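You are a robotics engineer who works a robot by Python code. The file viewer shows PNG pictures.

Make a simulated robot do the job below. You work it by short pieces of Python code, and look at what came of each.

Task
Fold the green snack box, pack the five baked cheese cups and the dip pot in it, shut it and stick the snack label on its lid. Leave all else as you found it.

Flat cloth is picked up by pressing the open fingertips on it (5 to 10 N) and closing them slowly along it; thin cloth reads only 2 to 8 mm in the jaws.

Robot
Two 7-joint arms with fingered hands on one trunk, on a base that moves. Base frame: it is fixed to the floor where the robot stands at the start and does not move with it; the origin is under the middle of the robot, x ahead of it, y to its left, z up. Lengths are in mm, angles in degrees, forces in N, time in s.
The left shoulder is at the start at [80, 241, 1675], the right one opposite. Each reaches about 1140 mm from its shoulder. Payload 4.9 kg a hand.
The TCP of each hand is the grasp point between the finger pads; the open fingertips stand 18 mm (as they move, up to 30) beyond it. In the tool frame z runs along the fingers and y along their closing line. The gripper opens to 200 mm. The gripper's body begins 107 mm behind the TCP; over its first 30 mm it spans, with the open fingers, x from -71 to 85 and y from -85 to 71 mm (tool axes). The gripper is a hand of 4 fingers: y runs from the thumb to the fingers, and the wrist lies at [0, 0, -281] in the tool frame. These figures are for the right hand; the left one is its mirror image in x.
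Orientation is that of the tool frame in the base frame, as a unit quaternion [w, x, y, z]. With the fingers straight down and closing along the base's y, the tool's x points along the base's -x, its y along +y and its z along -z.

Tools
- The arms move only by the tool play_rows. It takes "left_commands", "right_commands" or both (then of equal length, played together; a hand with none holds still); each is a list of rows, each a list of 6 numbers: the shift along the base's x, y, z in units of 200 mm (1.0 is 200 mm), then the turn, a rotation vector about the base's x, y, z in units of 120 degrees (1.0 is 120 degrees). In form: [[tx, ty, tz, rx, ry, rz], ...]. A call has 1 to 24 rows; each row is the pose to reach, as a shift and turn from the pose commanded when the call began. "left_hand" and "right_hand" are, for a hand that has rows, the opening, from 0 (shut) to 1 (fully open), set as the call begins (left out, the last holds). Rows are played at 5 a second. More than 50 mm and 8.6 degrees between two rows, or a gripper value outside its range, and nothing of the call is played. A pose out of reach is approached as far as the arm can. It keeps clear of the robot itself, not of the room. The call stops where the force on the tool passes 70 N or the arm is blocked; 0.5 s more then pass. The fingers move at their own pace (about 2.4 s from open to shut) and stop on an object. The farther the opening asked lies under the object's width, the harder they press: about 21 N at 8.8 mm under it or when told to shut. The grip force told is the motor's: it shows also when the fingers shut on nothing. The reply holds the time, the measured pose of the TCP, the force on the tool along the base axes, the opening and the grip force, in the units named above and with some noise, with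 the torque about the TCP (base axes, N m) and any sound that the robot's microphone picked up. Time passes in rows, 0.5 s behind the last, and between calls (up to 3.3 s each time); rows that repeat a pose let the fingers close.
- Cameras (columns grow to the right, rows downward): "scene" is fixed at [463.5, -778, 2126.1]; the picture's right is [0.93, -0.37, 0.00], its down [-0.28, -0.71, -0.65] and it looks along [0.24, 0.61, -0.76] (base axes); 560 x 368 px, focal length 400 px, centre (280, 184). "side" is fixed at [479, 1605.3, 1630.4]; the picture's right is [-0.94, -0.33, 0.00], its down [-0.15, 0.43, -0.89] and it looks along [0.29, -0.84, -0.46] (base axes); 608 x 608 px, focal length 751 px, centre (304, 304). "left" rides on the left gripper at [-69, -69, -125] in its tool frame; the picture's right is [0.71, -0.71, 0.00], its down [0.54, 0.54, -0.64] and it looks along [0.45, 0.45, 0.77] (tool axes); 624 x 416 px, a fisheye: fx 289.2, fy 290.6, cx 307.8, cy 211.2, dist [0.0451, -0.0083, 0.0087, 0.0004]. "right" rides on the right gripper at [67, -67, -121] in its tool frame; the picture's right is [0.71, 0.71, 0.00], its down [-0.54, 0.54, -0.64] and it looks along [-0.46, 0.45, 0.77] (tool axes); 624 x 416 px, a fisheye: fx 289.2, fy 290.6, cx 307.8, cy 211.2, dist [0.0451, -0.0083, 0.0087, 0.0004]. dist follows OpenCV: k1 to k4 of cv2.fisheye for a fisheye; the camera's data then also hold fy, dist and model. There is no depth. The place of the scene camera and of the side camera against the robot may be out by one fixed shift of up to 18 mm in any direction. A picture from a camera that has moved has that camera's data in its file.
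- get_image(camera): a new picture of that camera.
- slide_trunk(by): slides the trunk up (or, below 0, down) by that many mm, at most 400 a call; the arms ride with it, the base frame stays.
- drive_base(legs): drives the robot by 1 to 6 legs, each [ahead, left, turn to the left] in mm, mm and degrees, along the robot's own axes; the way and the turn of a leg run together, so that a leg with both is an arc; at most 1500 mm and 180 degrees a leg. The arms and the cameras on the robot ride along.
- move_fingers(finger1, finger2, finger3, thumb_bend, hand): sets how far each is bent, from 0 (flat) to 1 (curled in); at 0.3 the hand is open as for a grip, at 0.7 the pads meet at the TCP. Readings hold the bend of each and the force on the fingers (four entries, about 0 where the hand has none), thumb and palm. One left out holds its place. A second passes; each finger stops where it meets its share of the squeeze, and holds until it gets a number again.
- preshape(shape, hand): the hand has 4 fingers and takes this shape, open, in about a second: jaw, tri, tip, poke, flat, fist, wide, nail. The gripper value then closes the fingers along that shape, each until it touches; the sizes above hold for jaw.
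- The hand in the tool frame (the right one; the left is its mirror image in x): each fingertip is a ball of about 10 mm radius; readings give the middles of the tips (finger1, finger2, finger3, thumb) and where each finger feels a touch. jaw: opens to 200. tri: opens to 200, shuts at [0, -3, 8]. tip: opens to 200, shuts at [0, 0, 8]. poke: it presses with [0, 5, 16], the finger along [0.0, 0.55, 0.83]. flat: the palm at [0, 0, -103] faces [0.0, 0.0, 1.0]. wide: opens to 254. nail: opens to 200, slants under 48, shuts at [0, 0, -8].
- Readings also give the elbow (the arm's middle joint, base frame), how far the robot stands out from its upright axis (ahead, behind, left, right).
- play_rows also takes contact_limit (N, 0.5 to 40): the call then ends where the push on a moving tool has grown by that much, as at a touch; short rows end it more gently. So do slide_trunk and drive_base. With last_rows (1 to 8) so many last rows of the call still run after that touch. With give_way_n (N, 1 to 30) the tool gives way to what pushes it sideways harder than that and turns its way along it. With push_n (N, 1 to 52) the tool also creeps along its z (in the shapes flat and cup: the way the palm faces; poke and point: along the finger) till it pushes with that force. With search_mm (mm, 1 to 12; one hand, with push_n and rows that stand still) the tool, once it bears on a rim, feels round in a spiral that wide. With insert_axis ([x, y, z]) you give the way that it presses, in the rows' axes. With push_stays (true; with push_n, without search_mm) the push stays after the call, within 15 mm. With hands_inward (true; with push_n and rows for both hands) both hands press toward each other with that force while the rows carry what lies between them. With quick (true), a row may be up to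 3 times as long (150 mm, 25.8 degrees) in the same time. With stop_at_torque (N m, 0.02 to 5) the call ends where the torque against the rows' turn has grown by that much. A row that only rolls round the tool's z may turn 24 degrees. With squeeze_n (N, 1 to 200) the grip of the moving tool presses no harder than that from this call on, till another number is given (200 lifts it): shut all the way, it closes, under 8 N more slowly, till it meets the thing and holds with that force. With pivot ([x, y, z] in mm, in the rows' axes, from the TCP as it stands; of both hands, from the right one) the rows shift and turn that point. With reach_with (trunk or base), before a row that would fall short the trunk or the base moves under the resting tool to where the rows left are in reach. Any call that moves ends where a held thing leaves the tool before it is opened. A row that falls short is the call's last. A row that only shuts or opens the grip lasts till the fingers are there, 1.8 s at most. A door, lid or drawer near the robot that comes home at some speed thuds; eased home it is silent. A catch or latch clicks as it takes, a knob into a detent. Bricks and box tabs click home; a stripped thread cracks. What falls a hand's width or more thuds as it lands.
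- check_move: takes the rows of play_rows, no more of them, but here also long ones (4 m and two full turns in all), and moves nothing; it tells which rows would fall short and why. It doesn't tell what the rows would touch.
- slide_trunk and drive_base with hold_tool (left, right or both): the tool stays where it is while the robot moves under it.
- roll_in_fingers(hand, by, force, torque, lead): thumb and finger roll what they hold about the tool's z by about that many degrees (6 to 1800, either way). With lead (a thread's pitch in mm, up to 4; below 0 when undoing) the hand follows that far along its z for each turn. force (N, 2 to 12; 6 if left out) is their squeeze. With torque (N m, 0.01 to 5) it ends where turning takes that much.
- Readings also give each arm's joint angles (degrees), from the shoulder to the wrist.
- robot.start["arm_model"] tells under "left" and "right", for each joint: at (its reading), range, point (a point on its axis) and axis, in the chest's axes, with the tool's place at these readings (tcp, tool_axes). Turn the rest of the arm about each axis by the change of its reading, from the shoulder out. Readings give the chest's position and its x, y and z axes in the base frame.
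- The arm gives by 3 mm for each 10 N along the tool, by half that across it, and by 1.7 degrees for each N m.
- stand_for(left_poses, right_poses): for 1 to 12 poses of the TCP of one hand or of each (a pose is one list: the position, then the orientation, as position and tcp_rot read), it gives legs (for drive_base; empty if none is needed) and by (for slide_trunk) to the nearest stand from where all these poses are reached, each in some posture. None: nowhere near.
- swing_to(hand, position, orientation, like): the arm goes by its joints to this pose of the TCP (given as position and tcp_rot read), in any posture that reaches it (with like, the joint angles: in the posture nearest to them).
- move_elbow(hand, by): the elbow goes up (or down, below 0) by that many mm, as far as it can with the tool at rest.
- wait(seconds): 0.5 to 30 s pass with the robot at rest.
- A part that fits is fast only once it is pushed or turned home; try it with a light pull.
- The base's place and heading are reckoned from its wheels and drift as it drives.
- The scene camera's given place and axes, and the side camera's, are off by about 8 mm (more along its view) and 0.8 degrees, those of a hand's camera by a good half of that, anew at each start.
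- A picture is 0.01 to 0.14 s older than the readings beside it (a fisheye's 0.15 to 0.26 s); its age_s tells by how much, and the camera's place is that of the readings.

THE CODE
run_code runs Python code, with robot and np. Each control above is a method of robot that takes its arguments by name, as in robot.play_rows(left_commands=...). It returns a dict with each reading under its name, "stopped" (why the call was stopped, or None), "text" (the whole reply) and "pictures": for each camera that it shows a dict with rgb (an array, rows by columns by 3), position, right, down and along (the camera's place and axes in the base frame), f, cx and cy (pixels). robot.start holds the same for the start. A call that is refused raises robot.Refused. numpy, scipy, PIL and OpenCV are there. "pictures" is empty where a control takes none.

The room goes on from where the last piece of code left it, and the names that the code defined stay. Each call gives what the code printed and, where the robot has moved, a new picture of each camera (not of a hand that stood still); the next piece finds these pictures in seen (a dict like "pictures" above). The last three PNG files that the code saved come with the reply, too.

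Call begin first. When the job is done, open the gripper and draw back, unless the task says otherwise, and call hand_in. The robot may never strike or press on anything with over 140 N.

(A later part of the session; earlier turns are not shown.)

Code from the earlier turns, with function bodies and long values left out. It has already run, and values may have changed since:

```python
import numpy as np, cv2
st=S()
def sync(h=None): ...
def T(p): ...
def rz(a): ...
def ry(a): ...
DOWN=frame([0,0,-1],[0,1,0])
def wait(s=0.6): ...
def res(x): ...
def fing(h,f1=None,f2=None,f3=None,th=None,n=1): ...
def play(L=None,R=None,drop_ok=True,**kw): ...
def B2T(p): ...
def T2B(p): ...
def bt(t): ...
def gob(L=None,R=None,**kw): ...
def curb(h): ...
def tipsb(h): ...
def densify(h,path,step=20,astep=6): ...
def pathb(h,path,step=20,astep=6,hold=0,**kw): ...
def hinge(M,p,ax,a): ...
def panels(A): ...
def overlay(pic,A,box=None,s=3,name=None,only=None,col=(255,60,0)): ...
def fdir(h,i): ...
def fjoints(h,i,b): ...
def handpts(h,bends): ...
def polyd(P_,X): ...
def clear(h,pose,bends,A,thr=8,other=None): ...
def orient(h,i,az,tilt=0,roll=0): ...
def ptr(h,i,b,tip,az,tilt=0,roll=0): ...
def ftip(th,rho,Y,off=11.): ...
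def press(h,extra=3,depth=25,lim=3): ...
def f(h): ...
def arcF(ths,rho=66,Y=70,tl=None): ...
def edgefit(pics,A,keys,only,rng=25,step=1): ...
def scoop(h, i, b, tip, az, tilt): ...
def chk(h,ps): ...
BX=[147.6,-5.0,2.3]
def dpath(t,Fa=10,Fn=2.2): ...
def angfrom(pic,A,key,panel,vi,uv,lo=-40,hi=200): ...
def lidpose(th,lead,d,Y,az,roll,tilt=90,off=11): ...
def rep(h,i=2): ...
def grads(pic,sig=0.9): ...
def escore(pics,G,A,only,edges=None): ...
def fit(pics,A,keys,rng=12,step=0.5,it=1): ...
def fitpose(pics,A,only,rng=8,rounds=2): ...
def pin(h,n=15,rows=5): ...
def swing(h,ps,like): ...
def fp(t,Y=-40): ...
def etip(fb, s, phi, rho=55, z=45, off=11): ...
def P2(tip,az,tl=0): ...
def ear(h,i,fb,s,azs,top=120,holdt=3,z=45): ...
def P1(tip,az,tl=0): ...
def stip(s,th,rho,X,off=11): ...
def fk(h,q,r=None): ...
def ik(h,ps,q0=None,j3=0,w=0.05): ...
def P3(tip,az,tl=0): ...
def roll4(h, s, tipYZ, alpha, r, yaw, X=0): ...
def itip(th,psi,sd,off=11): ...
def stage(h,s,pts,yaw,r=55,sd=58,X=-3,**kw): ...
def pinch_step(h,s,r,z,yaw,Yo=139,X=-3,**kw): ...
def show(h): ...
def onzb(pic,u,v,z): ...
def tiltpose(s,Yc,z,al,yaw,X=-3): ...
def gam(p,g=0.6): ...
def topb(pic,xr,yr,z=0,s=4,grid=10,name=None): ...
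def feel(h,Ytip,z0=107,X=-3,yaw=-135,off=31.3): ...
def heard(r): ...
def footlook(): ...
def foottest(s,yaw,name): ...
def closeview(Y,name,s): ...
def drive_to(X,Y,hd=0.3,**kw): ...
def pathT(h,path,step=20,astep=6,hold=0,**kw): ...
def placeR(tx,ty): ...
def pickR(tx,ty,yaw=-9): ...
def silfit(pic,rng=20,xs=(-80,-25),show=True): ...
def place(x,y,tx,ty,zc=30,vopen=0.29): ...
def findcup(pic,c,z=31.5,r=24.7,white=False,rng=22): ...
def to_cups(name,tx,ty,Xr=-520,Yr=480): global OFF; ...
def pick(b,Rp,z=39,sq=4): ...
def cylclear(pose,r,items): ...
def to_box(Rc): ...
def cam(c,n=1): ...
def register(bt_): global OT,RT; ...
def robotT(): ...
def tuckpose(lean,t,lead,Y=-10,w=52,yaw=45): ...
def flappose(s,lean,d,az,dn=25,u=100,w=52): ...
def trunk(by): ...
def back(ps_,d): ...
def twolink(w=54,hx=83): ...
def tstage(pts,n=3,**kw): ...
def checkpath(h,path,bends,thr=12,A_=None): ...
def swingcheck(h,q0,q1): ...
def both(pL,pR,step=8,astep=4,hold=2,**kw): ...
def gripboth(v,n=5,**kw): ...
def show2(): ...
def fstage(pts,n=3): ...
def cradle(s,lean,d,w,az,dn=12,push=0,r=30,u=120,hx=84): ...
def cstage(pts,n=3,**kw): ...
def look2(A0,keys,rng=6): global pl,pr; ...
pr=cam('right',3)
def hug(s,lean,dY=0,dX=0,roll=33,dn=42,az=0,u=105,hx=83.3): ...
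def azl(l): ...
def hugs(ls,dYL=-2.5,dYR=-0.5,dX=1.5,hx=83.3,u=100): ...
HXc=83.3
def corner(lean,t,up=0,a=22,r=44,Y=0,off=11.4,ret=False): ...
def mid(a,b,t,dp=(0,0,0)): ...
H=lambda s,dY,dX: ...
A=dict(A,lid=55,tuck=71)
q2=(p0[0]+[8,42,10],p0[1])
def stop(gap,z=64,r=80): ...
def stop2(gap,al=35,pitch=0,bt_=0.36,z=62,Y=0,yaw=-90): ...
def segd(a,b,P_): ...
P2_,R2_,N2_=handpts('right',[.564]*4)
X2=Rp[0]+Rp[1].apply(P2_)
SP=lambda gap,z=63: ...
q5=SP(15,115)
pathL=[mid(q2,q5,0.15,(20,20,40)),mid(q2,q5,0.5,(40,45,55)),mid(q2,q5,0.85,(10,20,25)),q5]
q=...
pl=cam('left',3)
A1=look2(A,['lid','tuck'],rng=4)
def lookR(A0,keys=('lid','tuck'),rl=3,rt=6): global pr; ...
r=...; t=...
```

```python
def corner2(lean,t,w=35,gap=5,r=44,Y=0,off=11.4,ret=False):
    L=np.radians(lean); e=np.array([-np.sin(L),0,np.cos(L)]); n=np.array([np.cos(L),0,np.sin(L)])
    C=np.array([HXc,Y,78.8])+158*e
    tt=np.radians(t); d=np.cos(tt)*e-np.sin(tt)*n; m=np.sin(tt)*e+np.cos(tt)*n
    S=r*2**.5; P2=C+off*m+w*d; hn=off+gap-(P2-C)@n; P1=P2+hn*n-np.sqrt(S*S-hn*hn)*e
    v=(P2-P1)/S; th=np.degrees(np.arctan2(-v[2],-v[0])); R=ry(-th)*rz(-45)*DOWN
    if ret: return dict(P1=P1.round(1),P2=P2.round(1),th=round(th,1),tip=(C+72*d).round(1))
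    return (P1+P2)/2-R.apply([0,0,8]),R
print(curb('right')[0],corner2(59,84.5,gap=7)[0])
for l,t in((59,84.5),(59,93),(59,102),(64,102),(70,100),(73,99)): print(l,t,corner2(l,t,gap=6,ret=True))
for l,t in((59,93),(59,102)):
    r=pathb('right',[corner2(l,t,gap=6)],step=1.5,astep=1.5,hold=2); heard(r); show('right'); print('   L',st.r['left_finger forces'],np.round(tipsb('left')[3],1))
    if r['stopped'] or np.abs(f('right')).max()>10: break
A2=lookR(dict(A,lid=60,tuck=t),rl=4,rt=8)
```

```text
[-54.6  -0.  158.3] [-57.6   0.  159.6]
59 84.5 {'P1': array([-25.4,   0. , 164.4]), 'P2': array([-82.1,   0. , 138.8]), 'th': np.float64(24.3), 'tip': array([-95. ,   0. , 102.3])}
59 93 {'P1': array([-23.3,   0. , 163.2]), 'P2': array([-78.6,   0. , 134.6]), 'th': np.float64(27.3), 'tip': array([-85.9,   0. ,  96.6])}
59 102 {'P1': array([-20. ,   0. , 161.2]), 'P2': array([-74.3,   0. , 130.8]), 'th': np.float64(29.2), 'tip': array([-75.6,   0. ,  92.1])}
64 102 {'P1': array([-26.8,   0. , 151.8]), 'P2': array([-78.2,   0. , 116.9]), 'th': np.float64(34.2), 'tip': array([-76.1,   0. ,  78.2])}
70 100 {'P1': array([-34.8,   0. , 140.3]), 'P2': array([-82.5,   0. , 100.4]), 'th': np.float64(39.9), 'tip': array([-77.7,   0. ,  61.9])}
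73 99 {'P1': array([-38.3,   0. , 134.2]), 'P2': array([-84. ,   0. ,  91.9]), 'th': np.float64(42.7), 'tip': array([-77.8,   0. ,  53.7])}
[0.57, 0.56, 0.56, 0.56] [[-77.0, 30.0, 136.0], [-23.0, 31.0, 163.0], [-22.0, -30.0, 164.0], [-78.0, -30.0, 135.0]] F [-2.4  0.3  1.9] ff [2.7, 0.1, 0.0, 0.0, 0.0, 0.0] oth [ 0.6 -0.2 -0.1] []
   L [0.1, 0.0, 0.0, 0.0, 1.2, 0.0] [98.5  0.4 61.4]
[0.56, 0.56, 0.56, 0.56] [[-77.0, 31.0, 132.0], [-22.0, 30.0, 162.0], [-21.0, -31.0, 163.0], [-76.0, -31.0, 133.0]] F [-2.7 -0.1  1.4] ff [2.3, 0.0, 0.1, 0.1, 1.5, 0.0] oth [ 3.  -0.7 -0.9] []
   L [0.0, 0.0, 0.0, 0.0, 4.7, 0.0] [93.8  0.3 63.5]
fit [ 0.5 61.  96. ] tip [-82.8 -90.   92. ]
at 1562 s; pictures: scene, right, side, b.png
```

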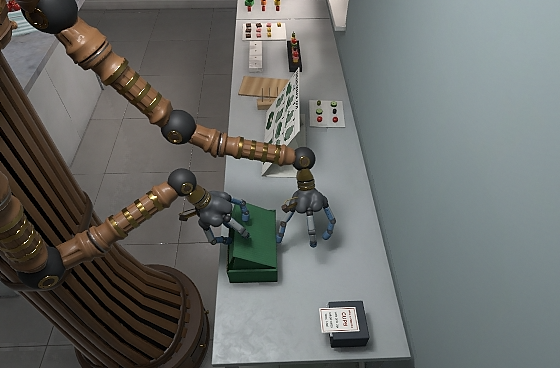

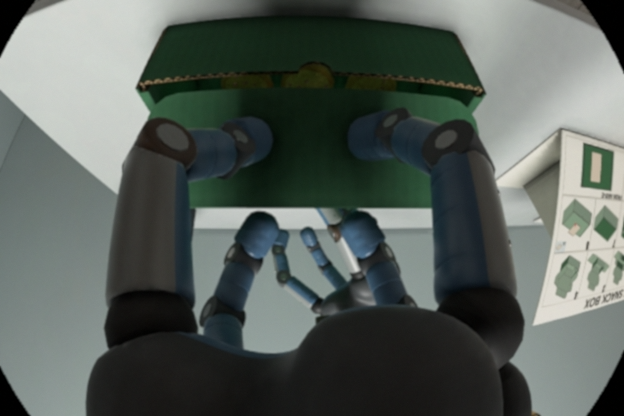

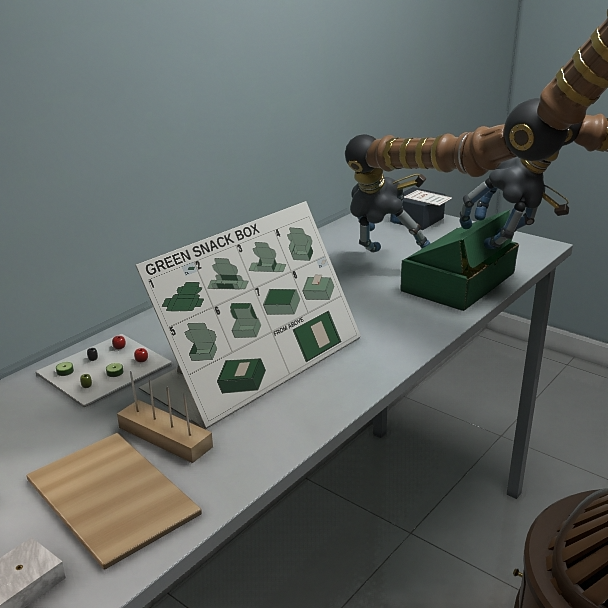

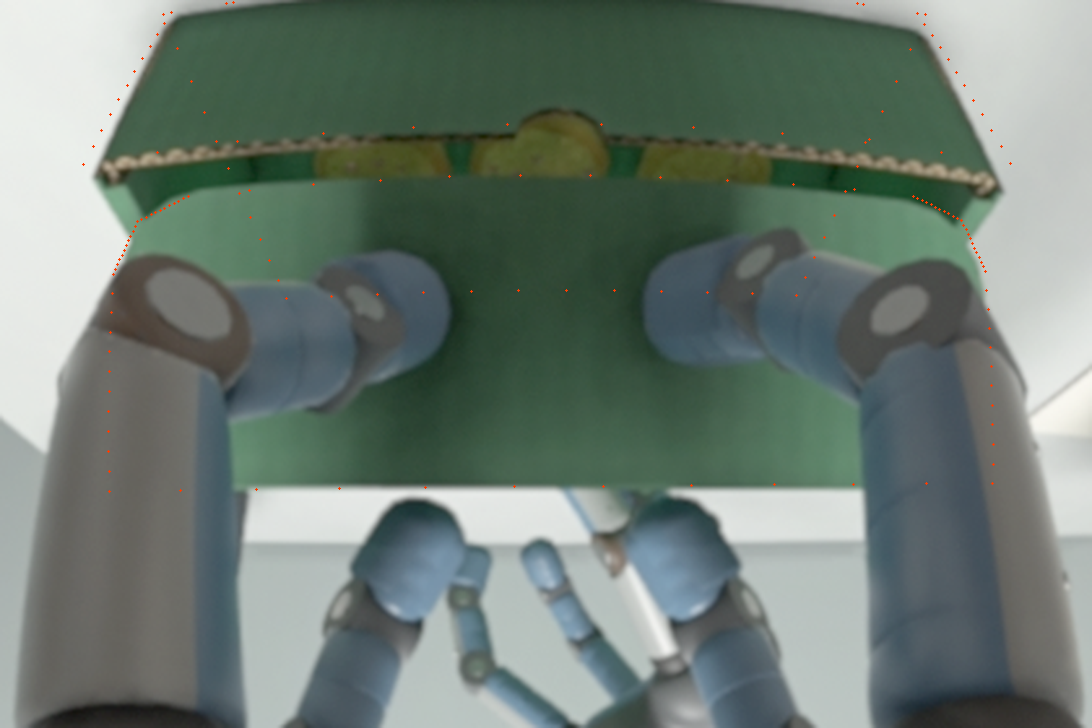

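```python
wait(1.0); show('right'); show('left')
pr=cam('right',4)
fitpose([pr],dict(A),['base','F'],rng=6,rounds=2)
A2=fit([pr],A,['F'],rng=5)
A2=lookR(dict(A2,lid=61,tuck=92),rl=4,rt=10); print(np.round(tipsb('right'),1),np.round(tipsb('left')[3],1))
pd=cam('side',3); overlay(gam(pd,.6),None,(380,180,560,330),6,'a.png')
```

```text
[0.56, 0.56, 0.56, 0.56] [[-76.0, 30.0, 133.0], [-22.0, 30.0, 163.0], [-21.0, -31.0, 163.0], [-76.0, -31.0, 135.0]] F [-3.3 -0.2  1.5] ff [3.2, 0.0, 0.0, 0.1, 0.1, 0.1] oth [ 3.3  0.2 -0.3] []
[0.56, 0.56, 0.56, 0.32] [[206.0, -37.0, 101.0], [253.0, 0.0, 82.0], [212.0, 37.0, 54.0], [93.0, 1.0, 65.0]] F [ 3.3  0.2 -0.3] ff [0.0, 0.0, 0.0, 0.0, 2.6, 0.0] oth [-3.3 -0.2  1.5] []
BX [119.7 -55.6  -0.5]
{'F': 88.0}
fit [ 0.6 60.5 99. ] tip [-79.2 -90.   92. ]
[[-75.8  26.9 132.7]
 [-21.4  28.5 162.5]
 [-19.6 -32.8 163.4]
 [-74.  -33.7 134.6]] [94.5  1.8 65.2]
at 1563 s; pictures: scene, side, b.png, a.png
```

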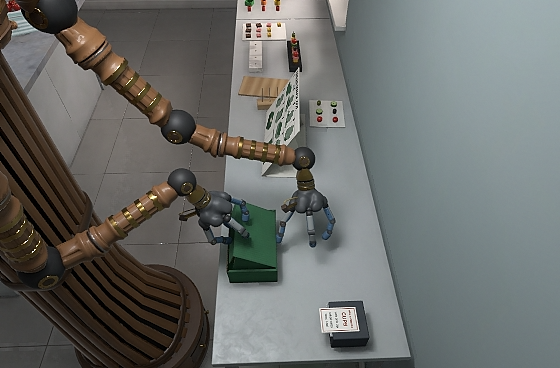

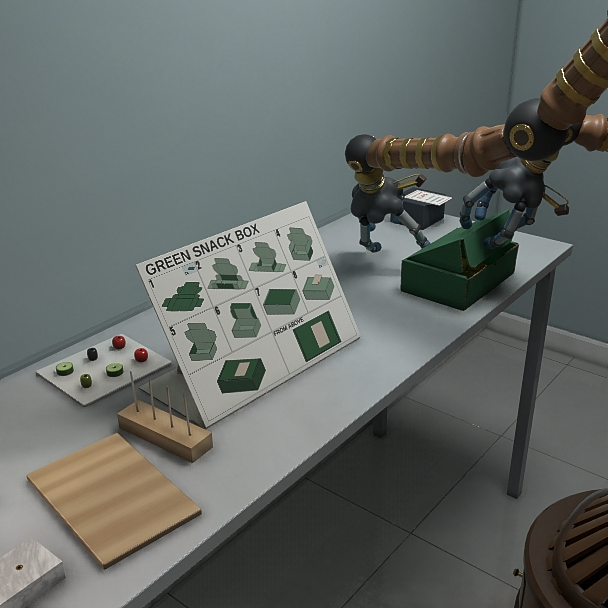

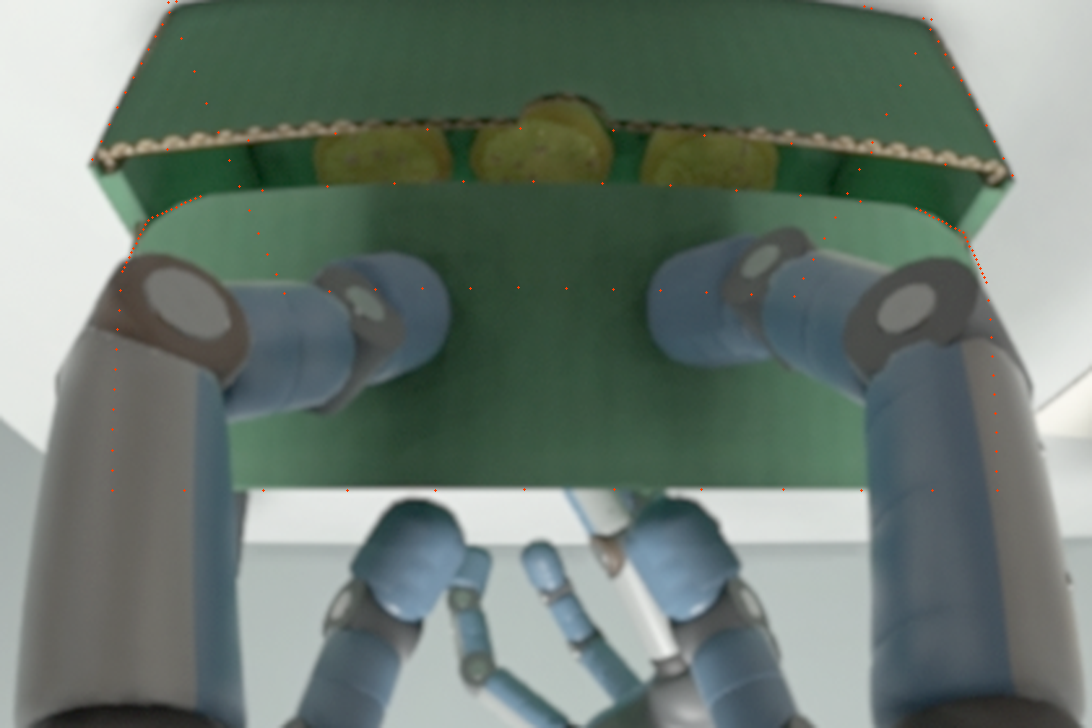

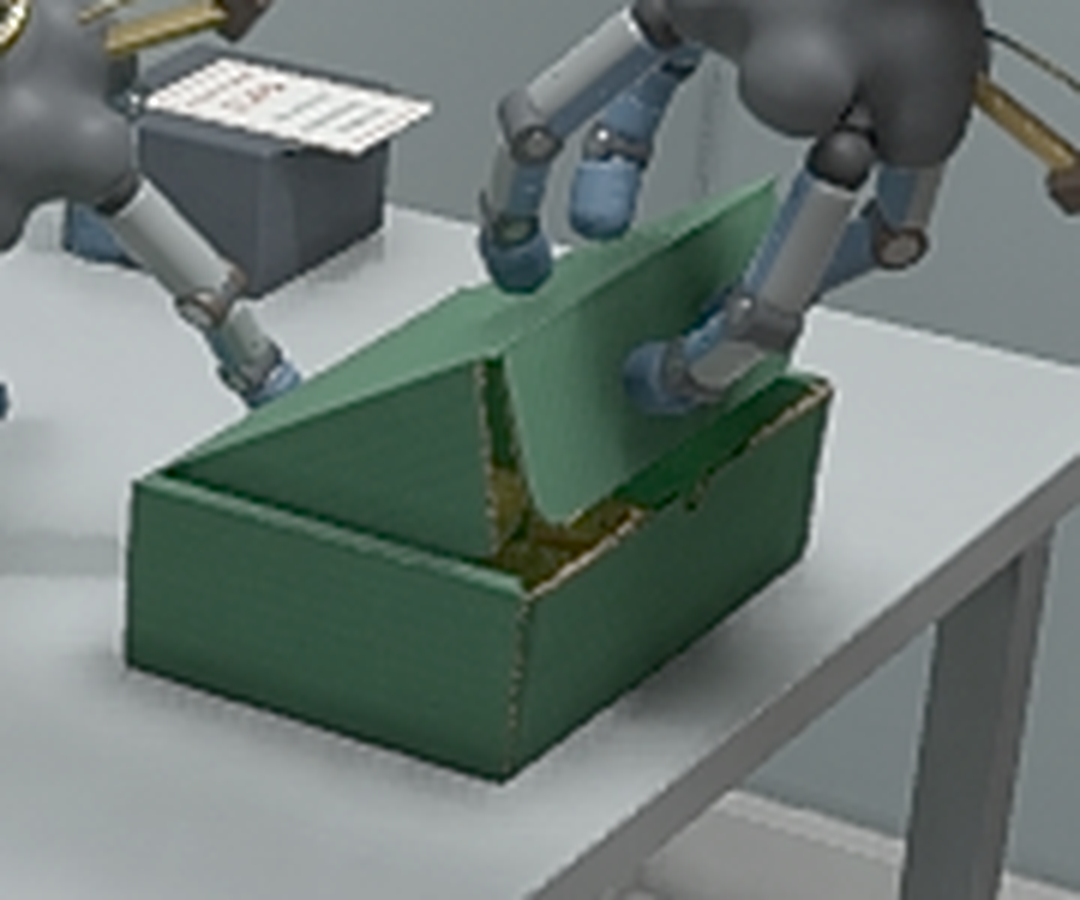

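```python
BX[:]=[120.2,-56.2,0.0]
LS=curb('left')
for l,t in((59.5,105),(62.5,105)):
    r=both([LS],[corner2(l,t,gap=6)],step=1.5,astep=1.5,hold=6); heard(r); show('right'); print('   L',st.r['left_finger forces'],np.round(tipsb('left')[3],1))
    if r['stopped'] or np.abs(f('right')).max()>10: break
A=dict(A,F=87)
A2=lookR(dict(A,lid=63.5,tuck=102),rl=3,rt=8)
pd=cam('side',3); overlay(gam(pd,.6),None,(380,180,560,330),6,'a.png')
```

```text
[0.56, 0.56, 0.56, 0.56] [[-75.0, 31.0, 128.0], [-21.0, 32.0, 159.0], [-20.0, -30.0, 160.0], [-74.0, -30.0, 128.0]] F [-2.7  0.5  1.5] ff [1.1, 0.0, 0.0, 0.0, 2.7, 0.0] oth [ 2.6 -0.2 -0.5] []
   L [0.1, 0.0, 0.0, 0.1, 1.8, 0.1] [94.1  0.7 64.1]
[0.56, 0.56, 0.56, 0.57] [[-76.0, 29.0, 123.0], [-24.0, 30.0, 156.0], [-24.0, -32.0, 156.0], [-76.0, -32.0, 122.0]] F [-2.8  0.4  1.6] ff [0.5, 0.6, 0.1, 0.0, 2.4, 0.1] oth [ 1.9 -0.1 -0.4] []
   L [0.0, 0.0, 0.0, 0.0, 0.4, 0.0] [94.6  1.8 63.9]
fit [  0.5  60.5 102. ] tip [-75.6 -90.   90.7]
at 1568 s; pictures: scene, right, side, b.png, a.png
```

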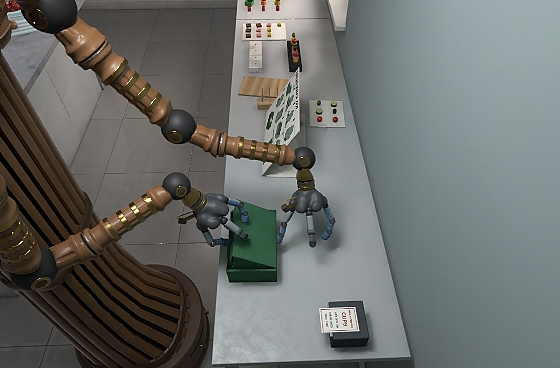

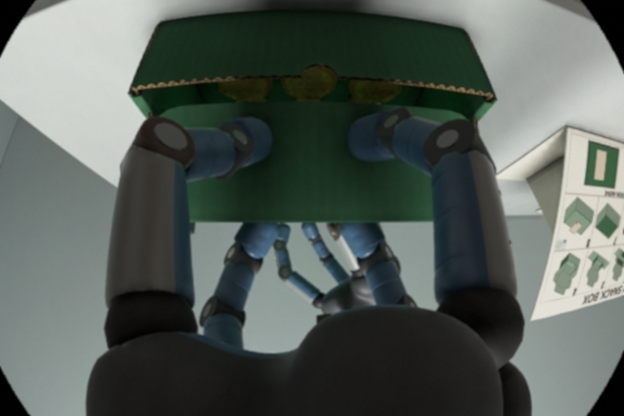

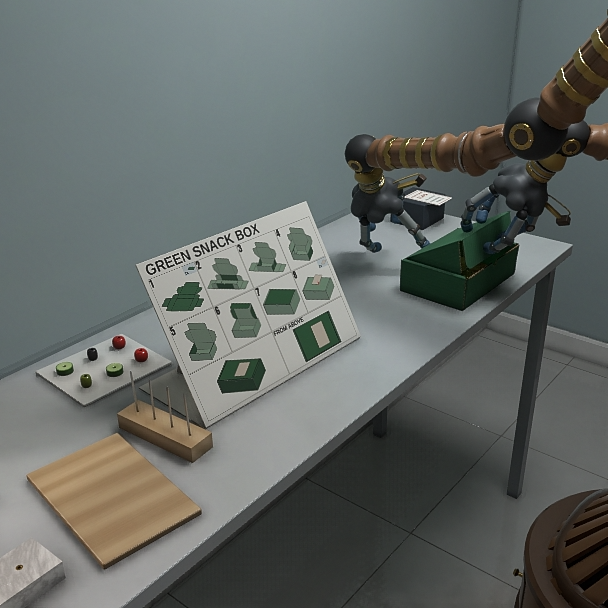

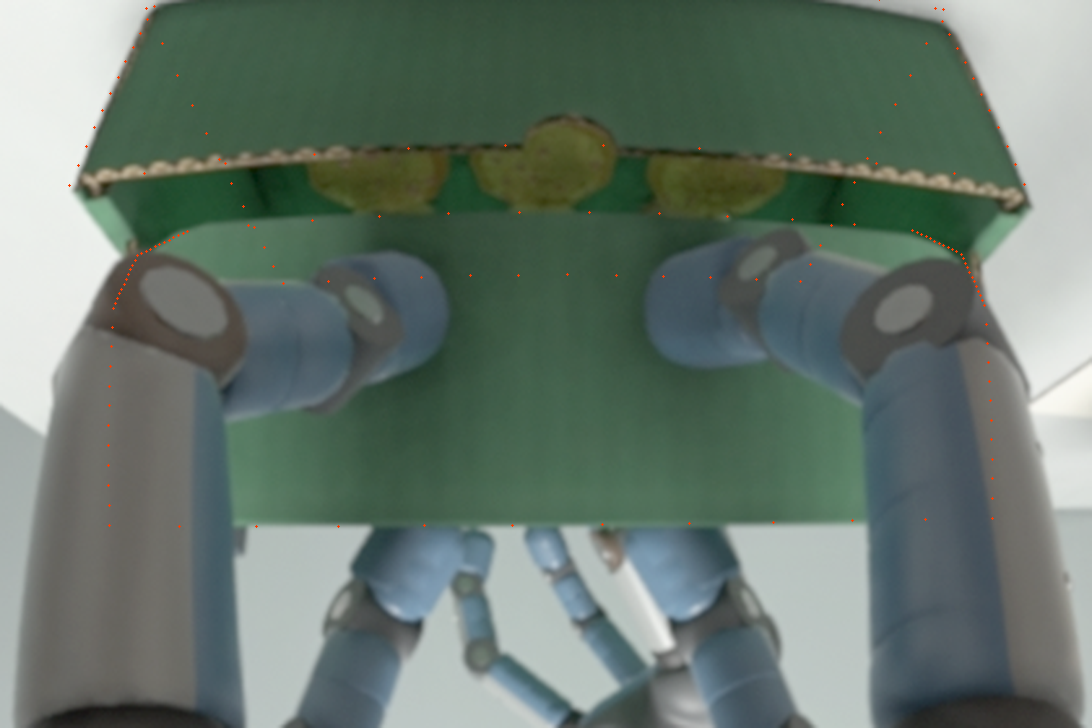

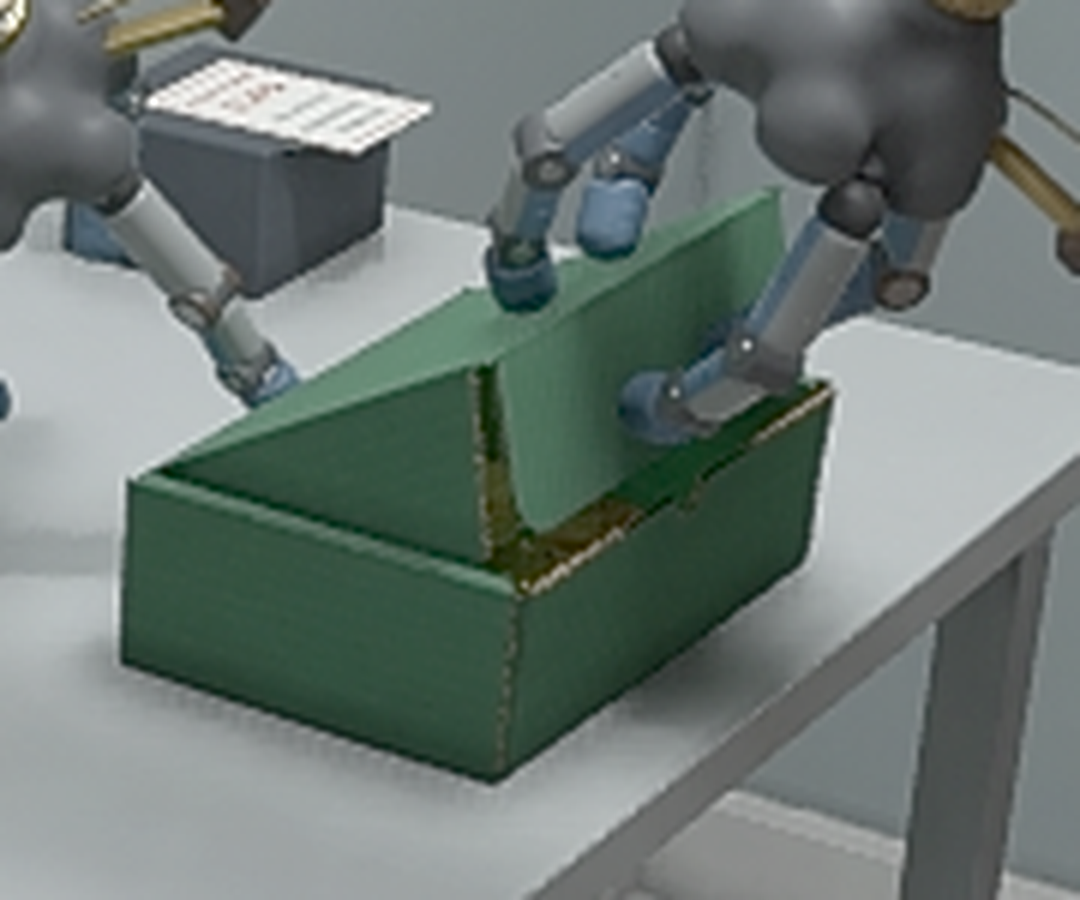

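```python
for l,t in((62,103.5),(64.5,103.5),(67,103)):
    r=both([LS],[corner2(l,t,w=42,gap=-0.5)],step=1.5,astep=1.5,hold=3); heard(r); show('right'); print('   L',st.r['left_finger forces'],np.round(tipsb('left')[3],1))
    if r['stopped'] or np.abs(f('right')).max()>7: break
A2=lookR(dict(A,lid=l+1,tuck=102),rl=4,rt=8)
pd=cam('side',3); overlay(gam(pd,.6),None,(380,180,560,330),6,'a.png')
```

```text
[0.56, 0.56, 0.56, 0.56] [[-80.0, 30.0, 115.0], [-27.0, 30.0, 148.0], [-27.0, -31.0, 150.0], [-79.0, -31.0, 117.0]] F [-2.1  0.1  2. ] ff [2.1, 1.1, 0.0, 0.0, 0.3, 0.1] oth [-0.2 -0.1 -0.2] []
   L [0.0, 0.0, 0.1, 0.1, 0.0, 0.0] [93.1  1.6 64.6]
[0.57, 0.56, 0.56, 0.56] [[-78.0, 29.0, 109.0], [-28.0, 31.0, 144.0], [-28.0, -31.0, 145.0], [-79.0, -32.0, 108.0]] F [-1.8 -0.3  1.6] ff [2.4, 1.5, 0.1, 0.0, 0.1, 0.1] oth [ 0.1 -0.4  0.2] []
   L [0.0, 0.0, 0.1, 0.0, 0.1, 0.0] [93.3  1.6 64.6]
[0.56, 0.56, 0.56, 0.56] [[-82.0, 30.0, 103.0], [-33.0, 30.0, 140.0], [-32.0, -32.0, 141.0], [-81.0, -33.0, 101.0]] F [-1.5 -0.4  1.7] ff [3.0, 1.5, 0.0, 0.0, 0.1, 0.0] oth [0.2 0.4 0.2] []
   L [0.1, 0.0, 0.0, 0.0, 0.0, 0.0] [93.2  1.4 64.6]
fit [  0.5  68.  104. ] tip [-73.3 -90.   69.4]
at 1574 s; pictures: scene, right, side, b.png, a.png
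```

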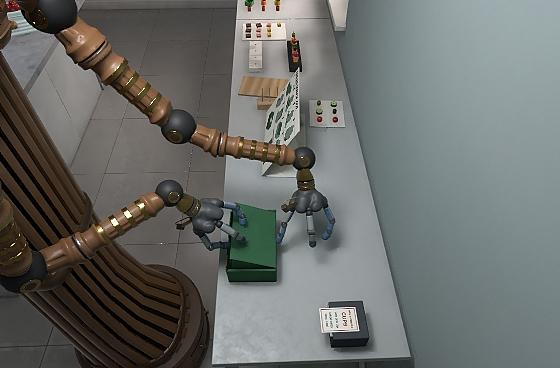

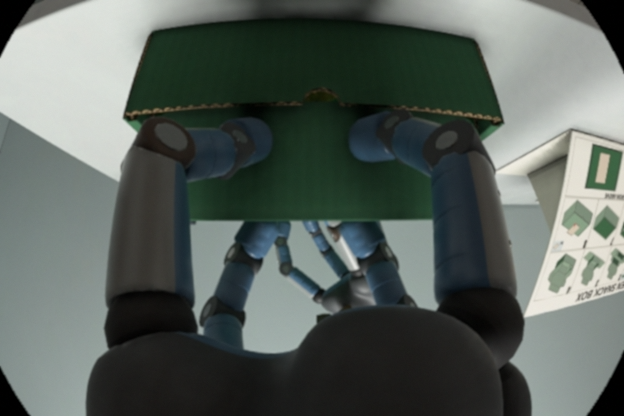

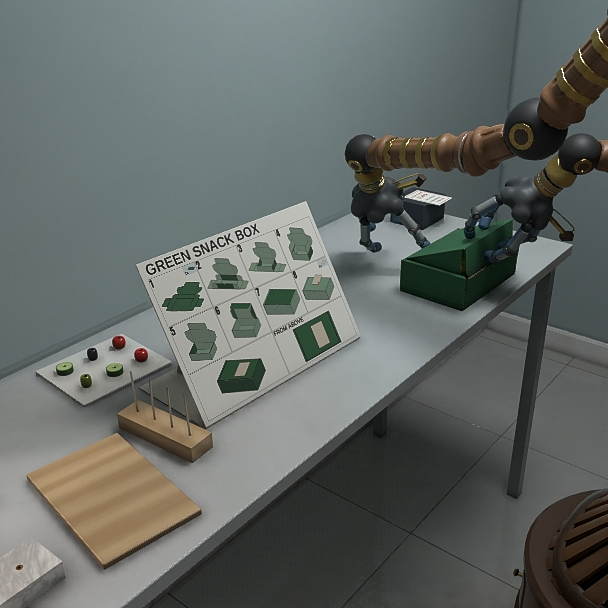

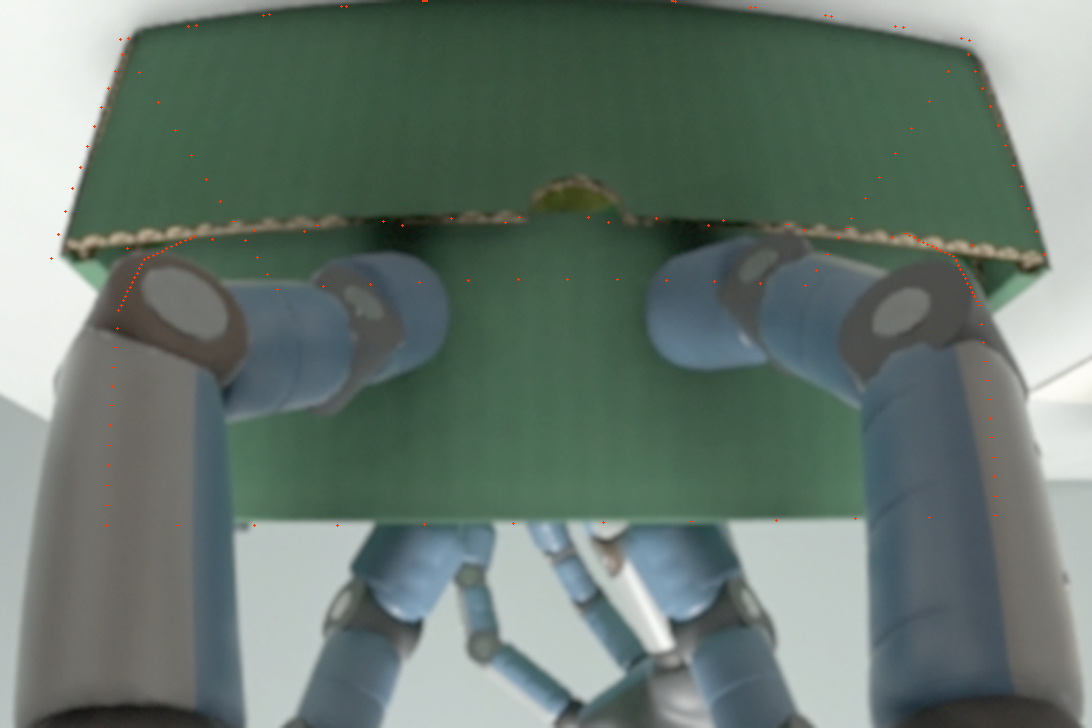

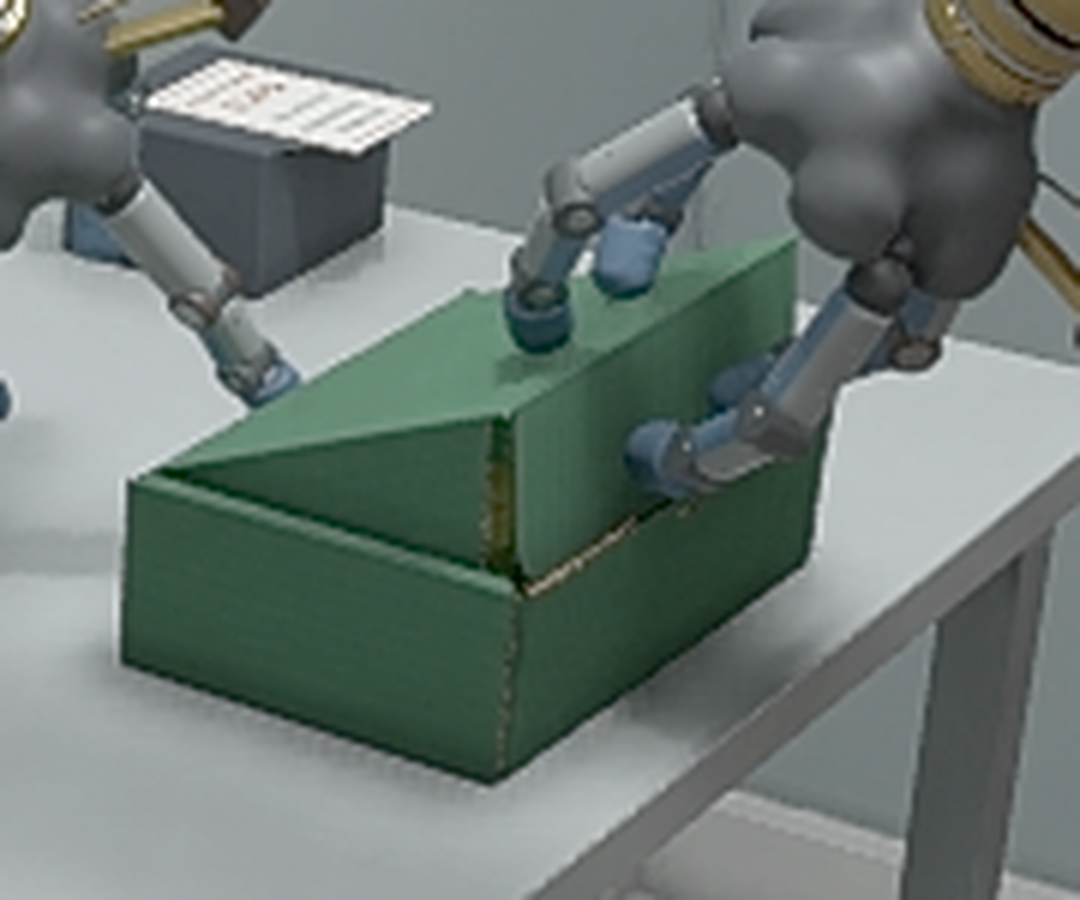

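```python
def lidp(lean,th,a=27.4,r=44,Y=0,off=11.0):
    L=np.radians(lean); e=np.array([-np.sin(L),0,np.cos(L)]); n=np.array([np.cos(L),0,np.sin(L)])
    P1=np.array([HXc,Y,78.8])+(158-a)*e+off*n; R=ry(-th)*rz(-45)*DOWN
    return P1-r*.7071*np.array([np.cos(np.radians(th)),0,np.sin(np.radians(th))])-R.apply([0,0,8]),R
print(curb('right')[0],lidp(67,38.6)[0])
for seq in ([(69,39),(70.5,36),(72,29)],[(75,21),(79,16)]):
    r=both([LS]*len(seq),[lidp(*s_) for s_ in seq],step=2,astep=2,hold=3); heard(r); show('right'); print('   L',st.r['left_finger forces'],np.round(tipsb('left')[3],1))
    if r['stopped'] or np.abs(f('right')).max()>7: break
pr=cam('right',3); overlay(gam(pr,.6),dict(A,lid=80,tuck=92),(100,20,520,300),2.6,'b.png',only=['base','F','lid'])
pd=cam('side',3); overlay(gam(pd,.6),None,(380,180,560,330),6,'a.png')
```

```text
[-61.   -0.  126.6] [-61.9  -0.  126.8]
[0.57, 0.57, 0.56, 0.56] [[-93.0, 31.0, 100.0], [-39.0, 31.0, 129.0], [-38.0, -31.0, 130.0], [-93.0, -32.0, 99.0]] F [ 1.3 -0.1  2.4] ff [0.0, 2.6, 0.0, 0.1, 0.1, 0.0] oth [ 0.2 -0.3 -0.2] []
   L [0.1, 0.0, 0.0, 0.0, 0.1, 0.0] [93.1  1.6 64.5]
[0.57, 0.57, 0.56, 0.56] [[-102.0, 30.0, 100.0], [-43.0, 30.0, 116.0], [-42.0, -31.0, 117.0], [-103.0, -32.0, 99.0]] F [ 0.6 -0.3  1.9] ff [0.1, 2.0, 0.1, 0.0, 0.0, 0.1] oth [ 0.2  0.  -0. ] []
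   L [0.0, 0.0, 0.0, 0.0, 0.1, 0.0] [93.2  1.5 64.5]
at 1579 s; pictures: scene, right, side, b.png, a.png
```

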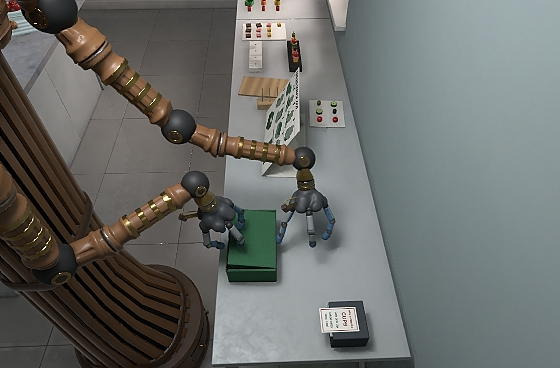

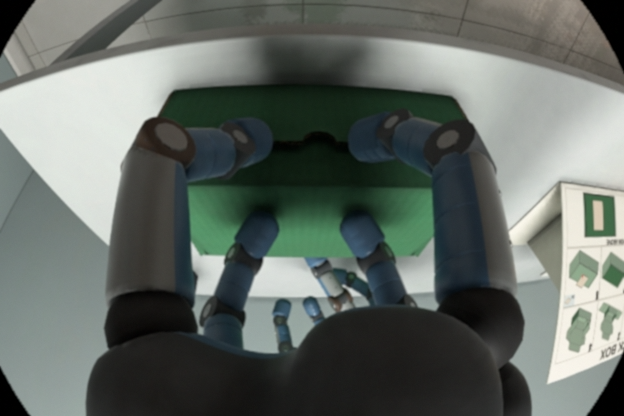

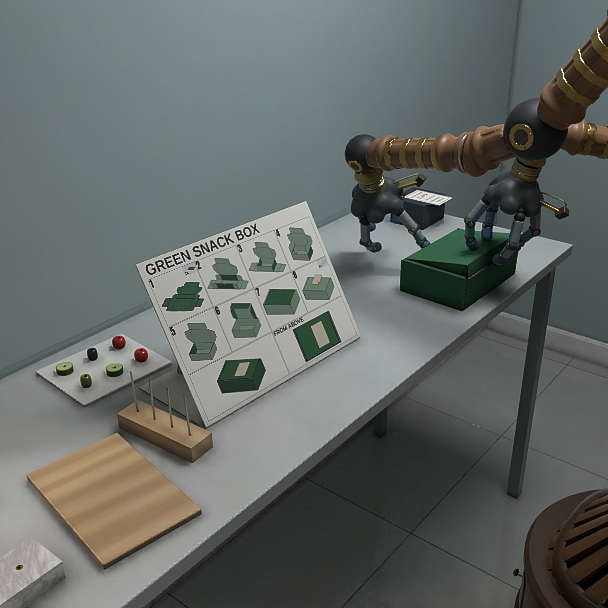

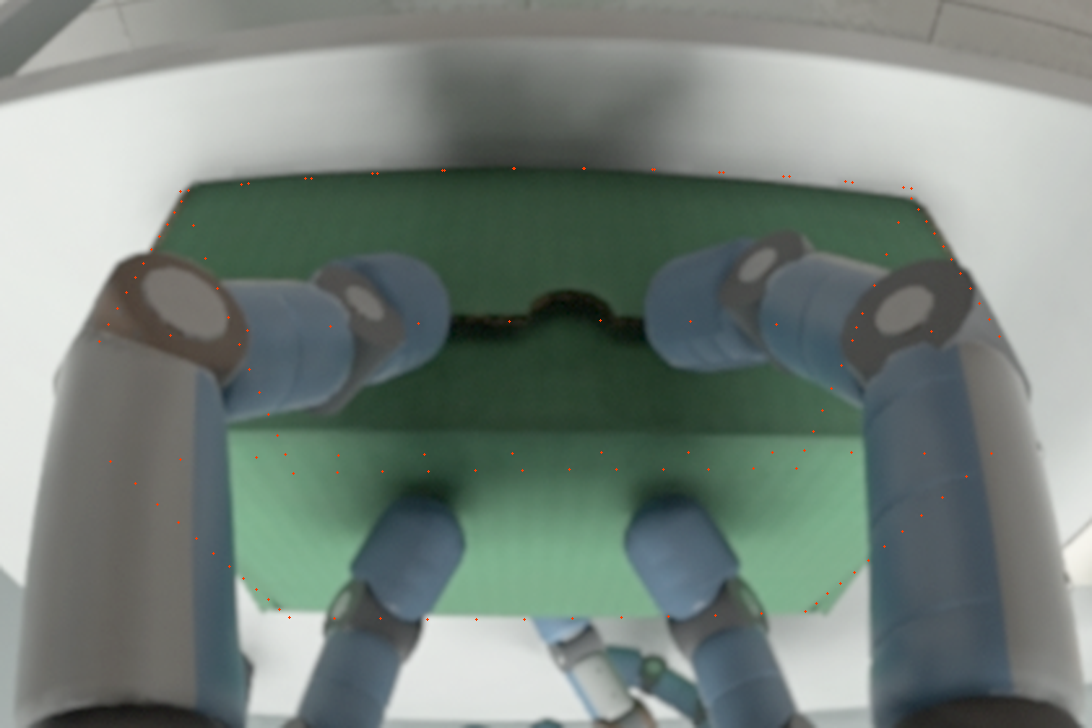

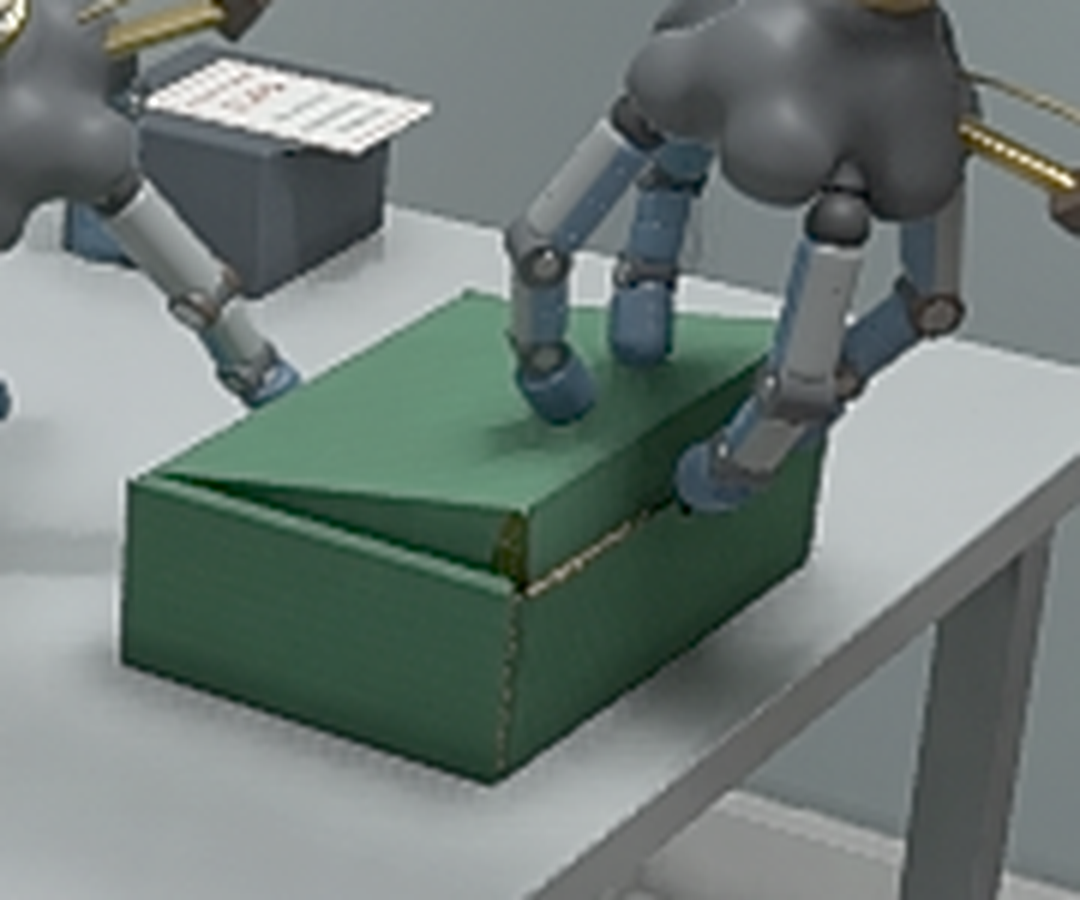

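```python
for l in (83,86,88,89.5,90.5,91.5,92.5,93.5):
    r=both([LS],[lidp(l,12)],step=1.5,astep=2,hold=2); heard(r); print(l,np.round(tipsb('right')[1:3],1).tolist(),f('right'),st.r['right_finger forces'],'L',st.r['left_finger forces'][4])
    if r['stopped'] or np.abs(f('right')).max()>6: break
pr=cam('right',3); overlay(gam(pr,.6),dict(A,lid=l,tuck=90),(100,20,520,300),2.6,'b.png',only=['base','F','lid'])
pd=cam('side',3); overlay(gam(pd,.6),None,(380,180,560,330),6,'a.png')
```

```text
83 [[-44.5, 30.4, 106.8], [-44.5, -31.3, 107.6]] [0.1 0.4 1.6] [0.1, 0.9, 0.8, 0.0, 0.0, 0.1] L 0.0
86 [[-45.8, 30.2, 99.1], [-46.6, -32.7, 99.1]] [ 0.2 -0.5  1.5] [0.0, 0.2, 1.1, 0.0, 0.0, 0.0] L 0.0
88 [[-45.9, 29.7, 95.5], [-46.2, -32.0, 95.9]] [ 0.6 -0.6  1.8] [0.0, 0.4, 1.1, 0.1, 0.0, 0.0] L 0.0
89.5 [[-47.8, 31.4, 90.8], [-48.1, -30.3, 91.3]] [-0.1  0.1  1.8] [0.0, 0.0, 1.0, 0.1, 0.0, 0.1] L 0.0
90.5 [[-47.7, 31.1, 88.9], [-48.0, -30.7, 89.4]] [-0.6 -0.5  1.6] [0.1, 0.0, 1.4, 0.0, 0.0, 0.1] L 0.0
91.5 [[-46.9, 32.0, 88.7], [-47.3, -29.7, 89.0]] [0.3 0.2 3.8] [0.1, 3.1, 1.7, 0.0, 0.0, 0.1] L 0.1
92.5 [[-48.1, 31.7, 89.6], [-47.4, -29.4, 89.6]] [-0.9  0.  10.6] [0.0, 3.8, 6.4, 0.1, 0.0, 0.1] L 0.1
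at 1589 s; pictures: scene, right, side, b.png, a.png
```

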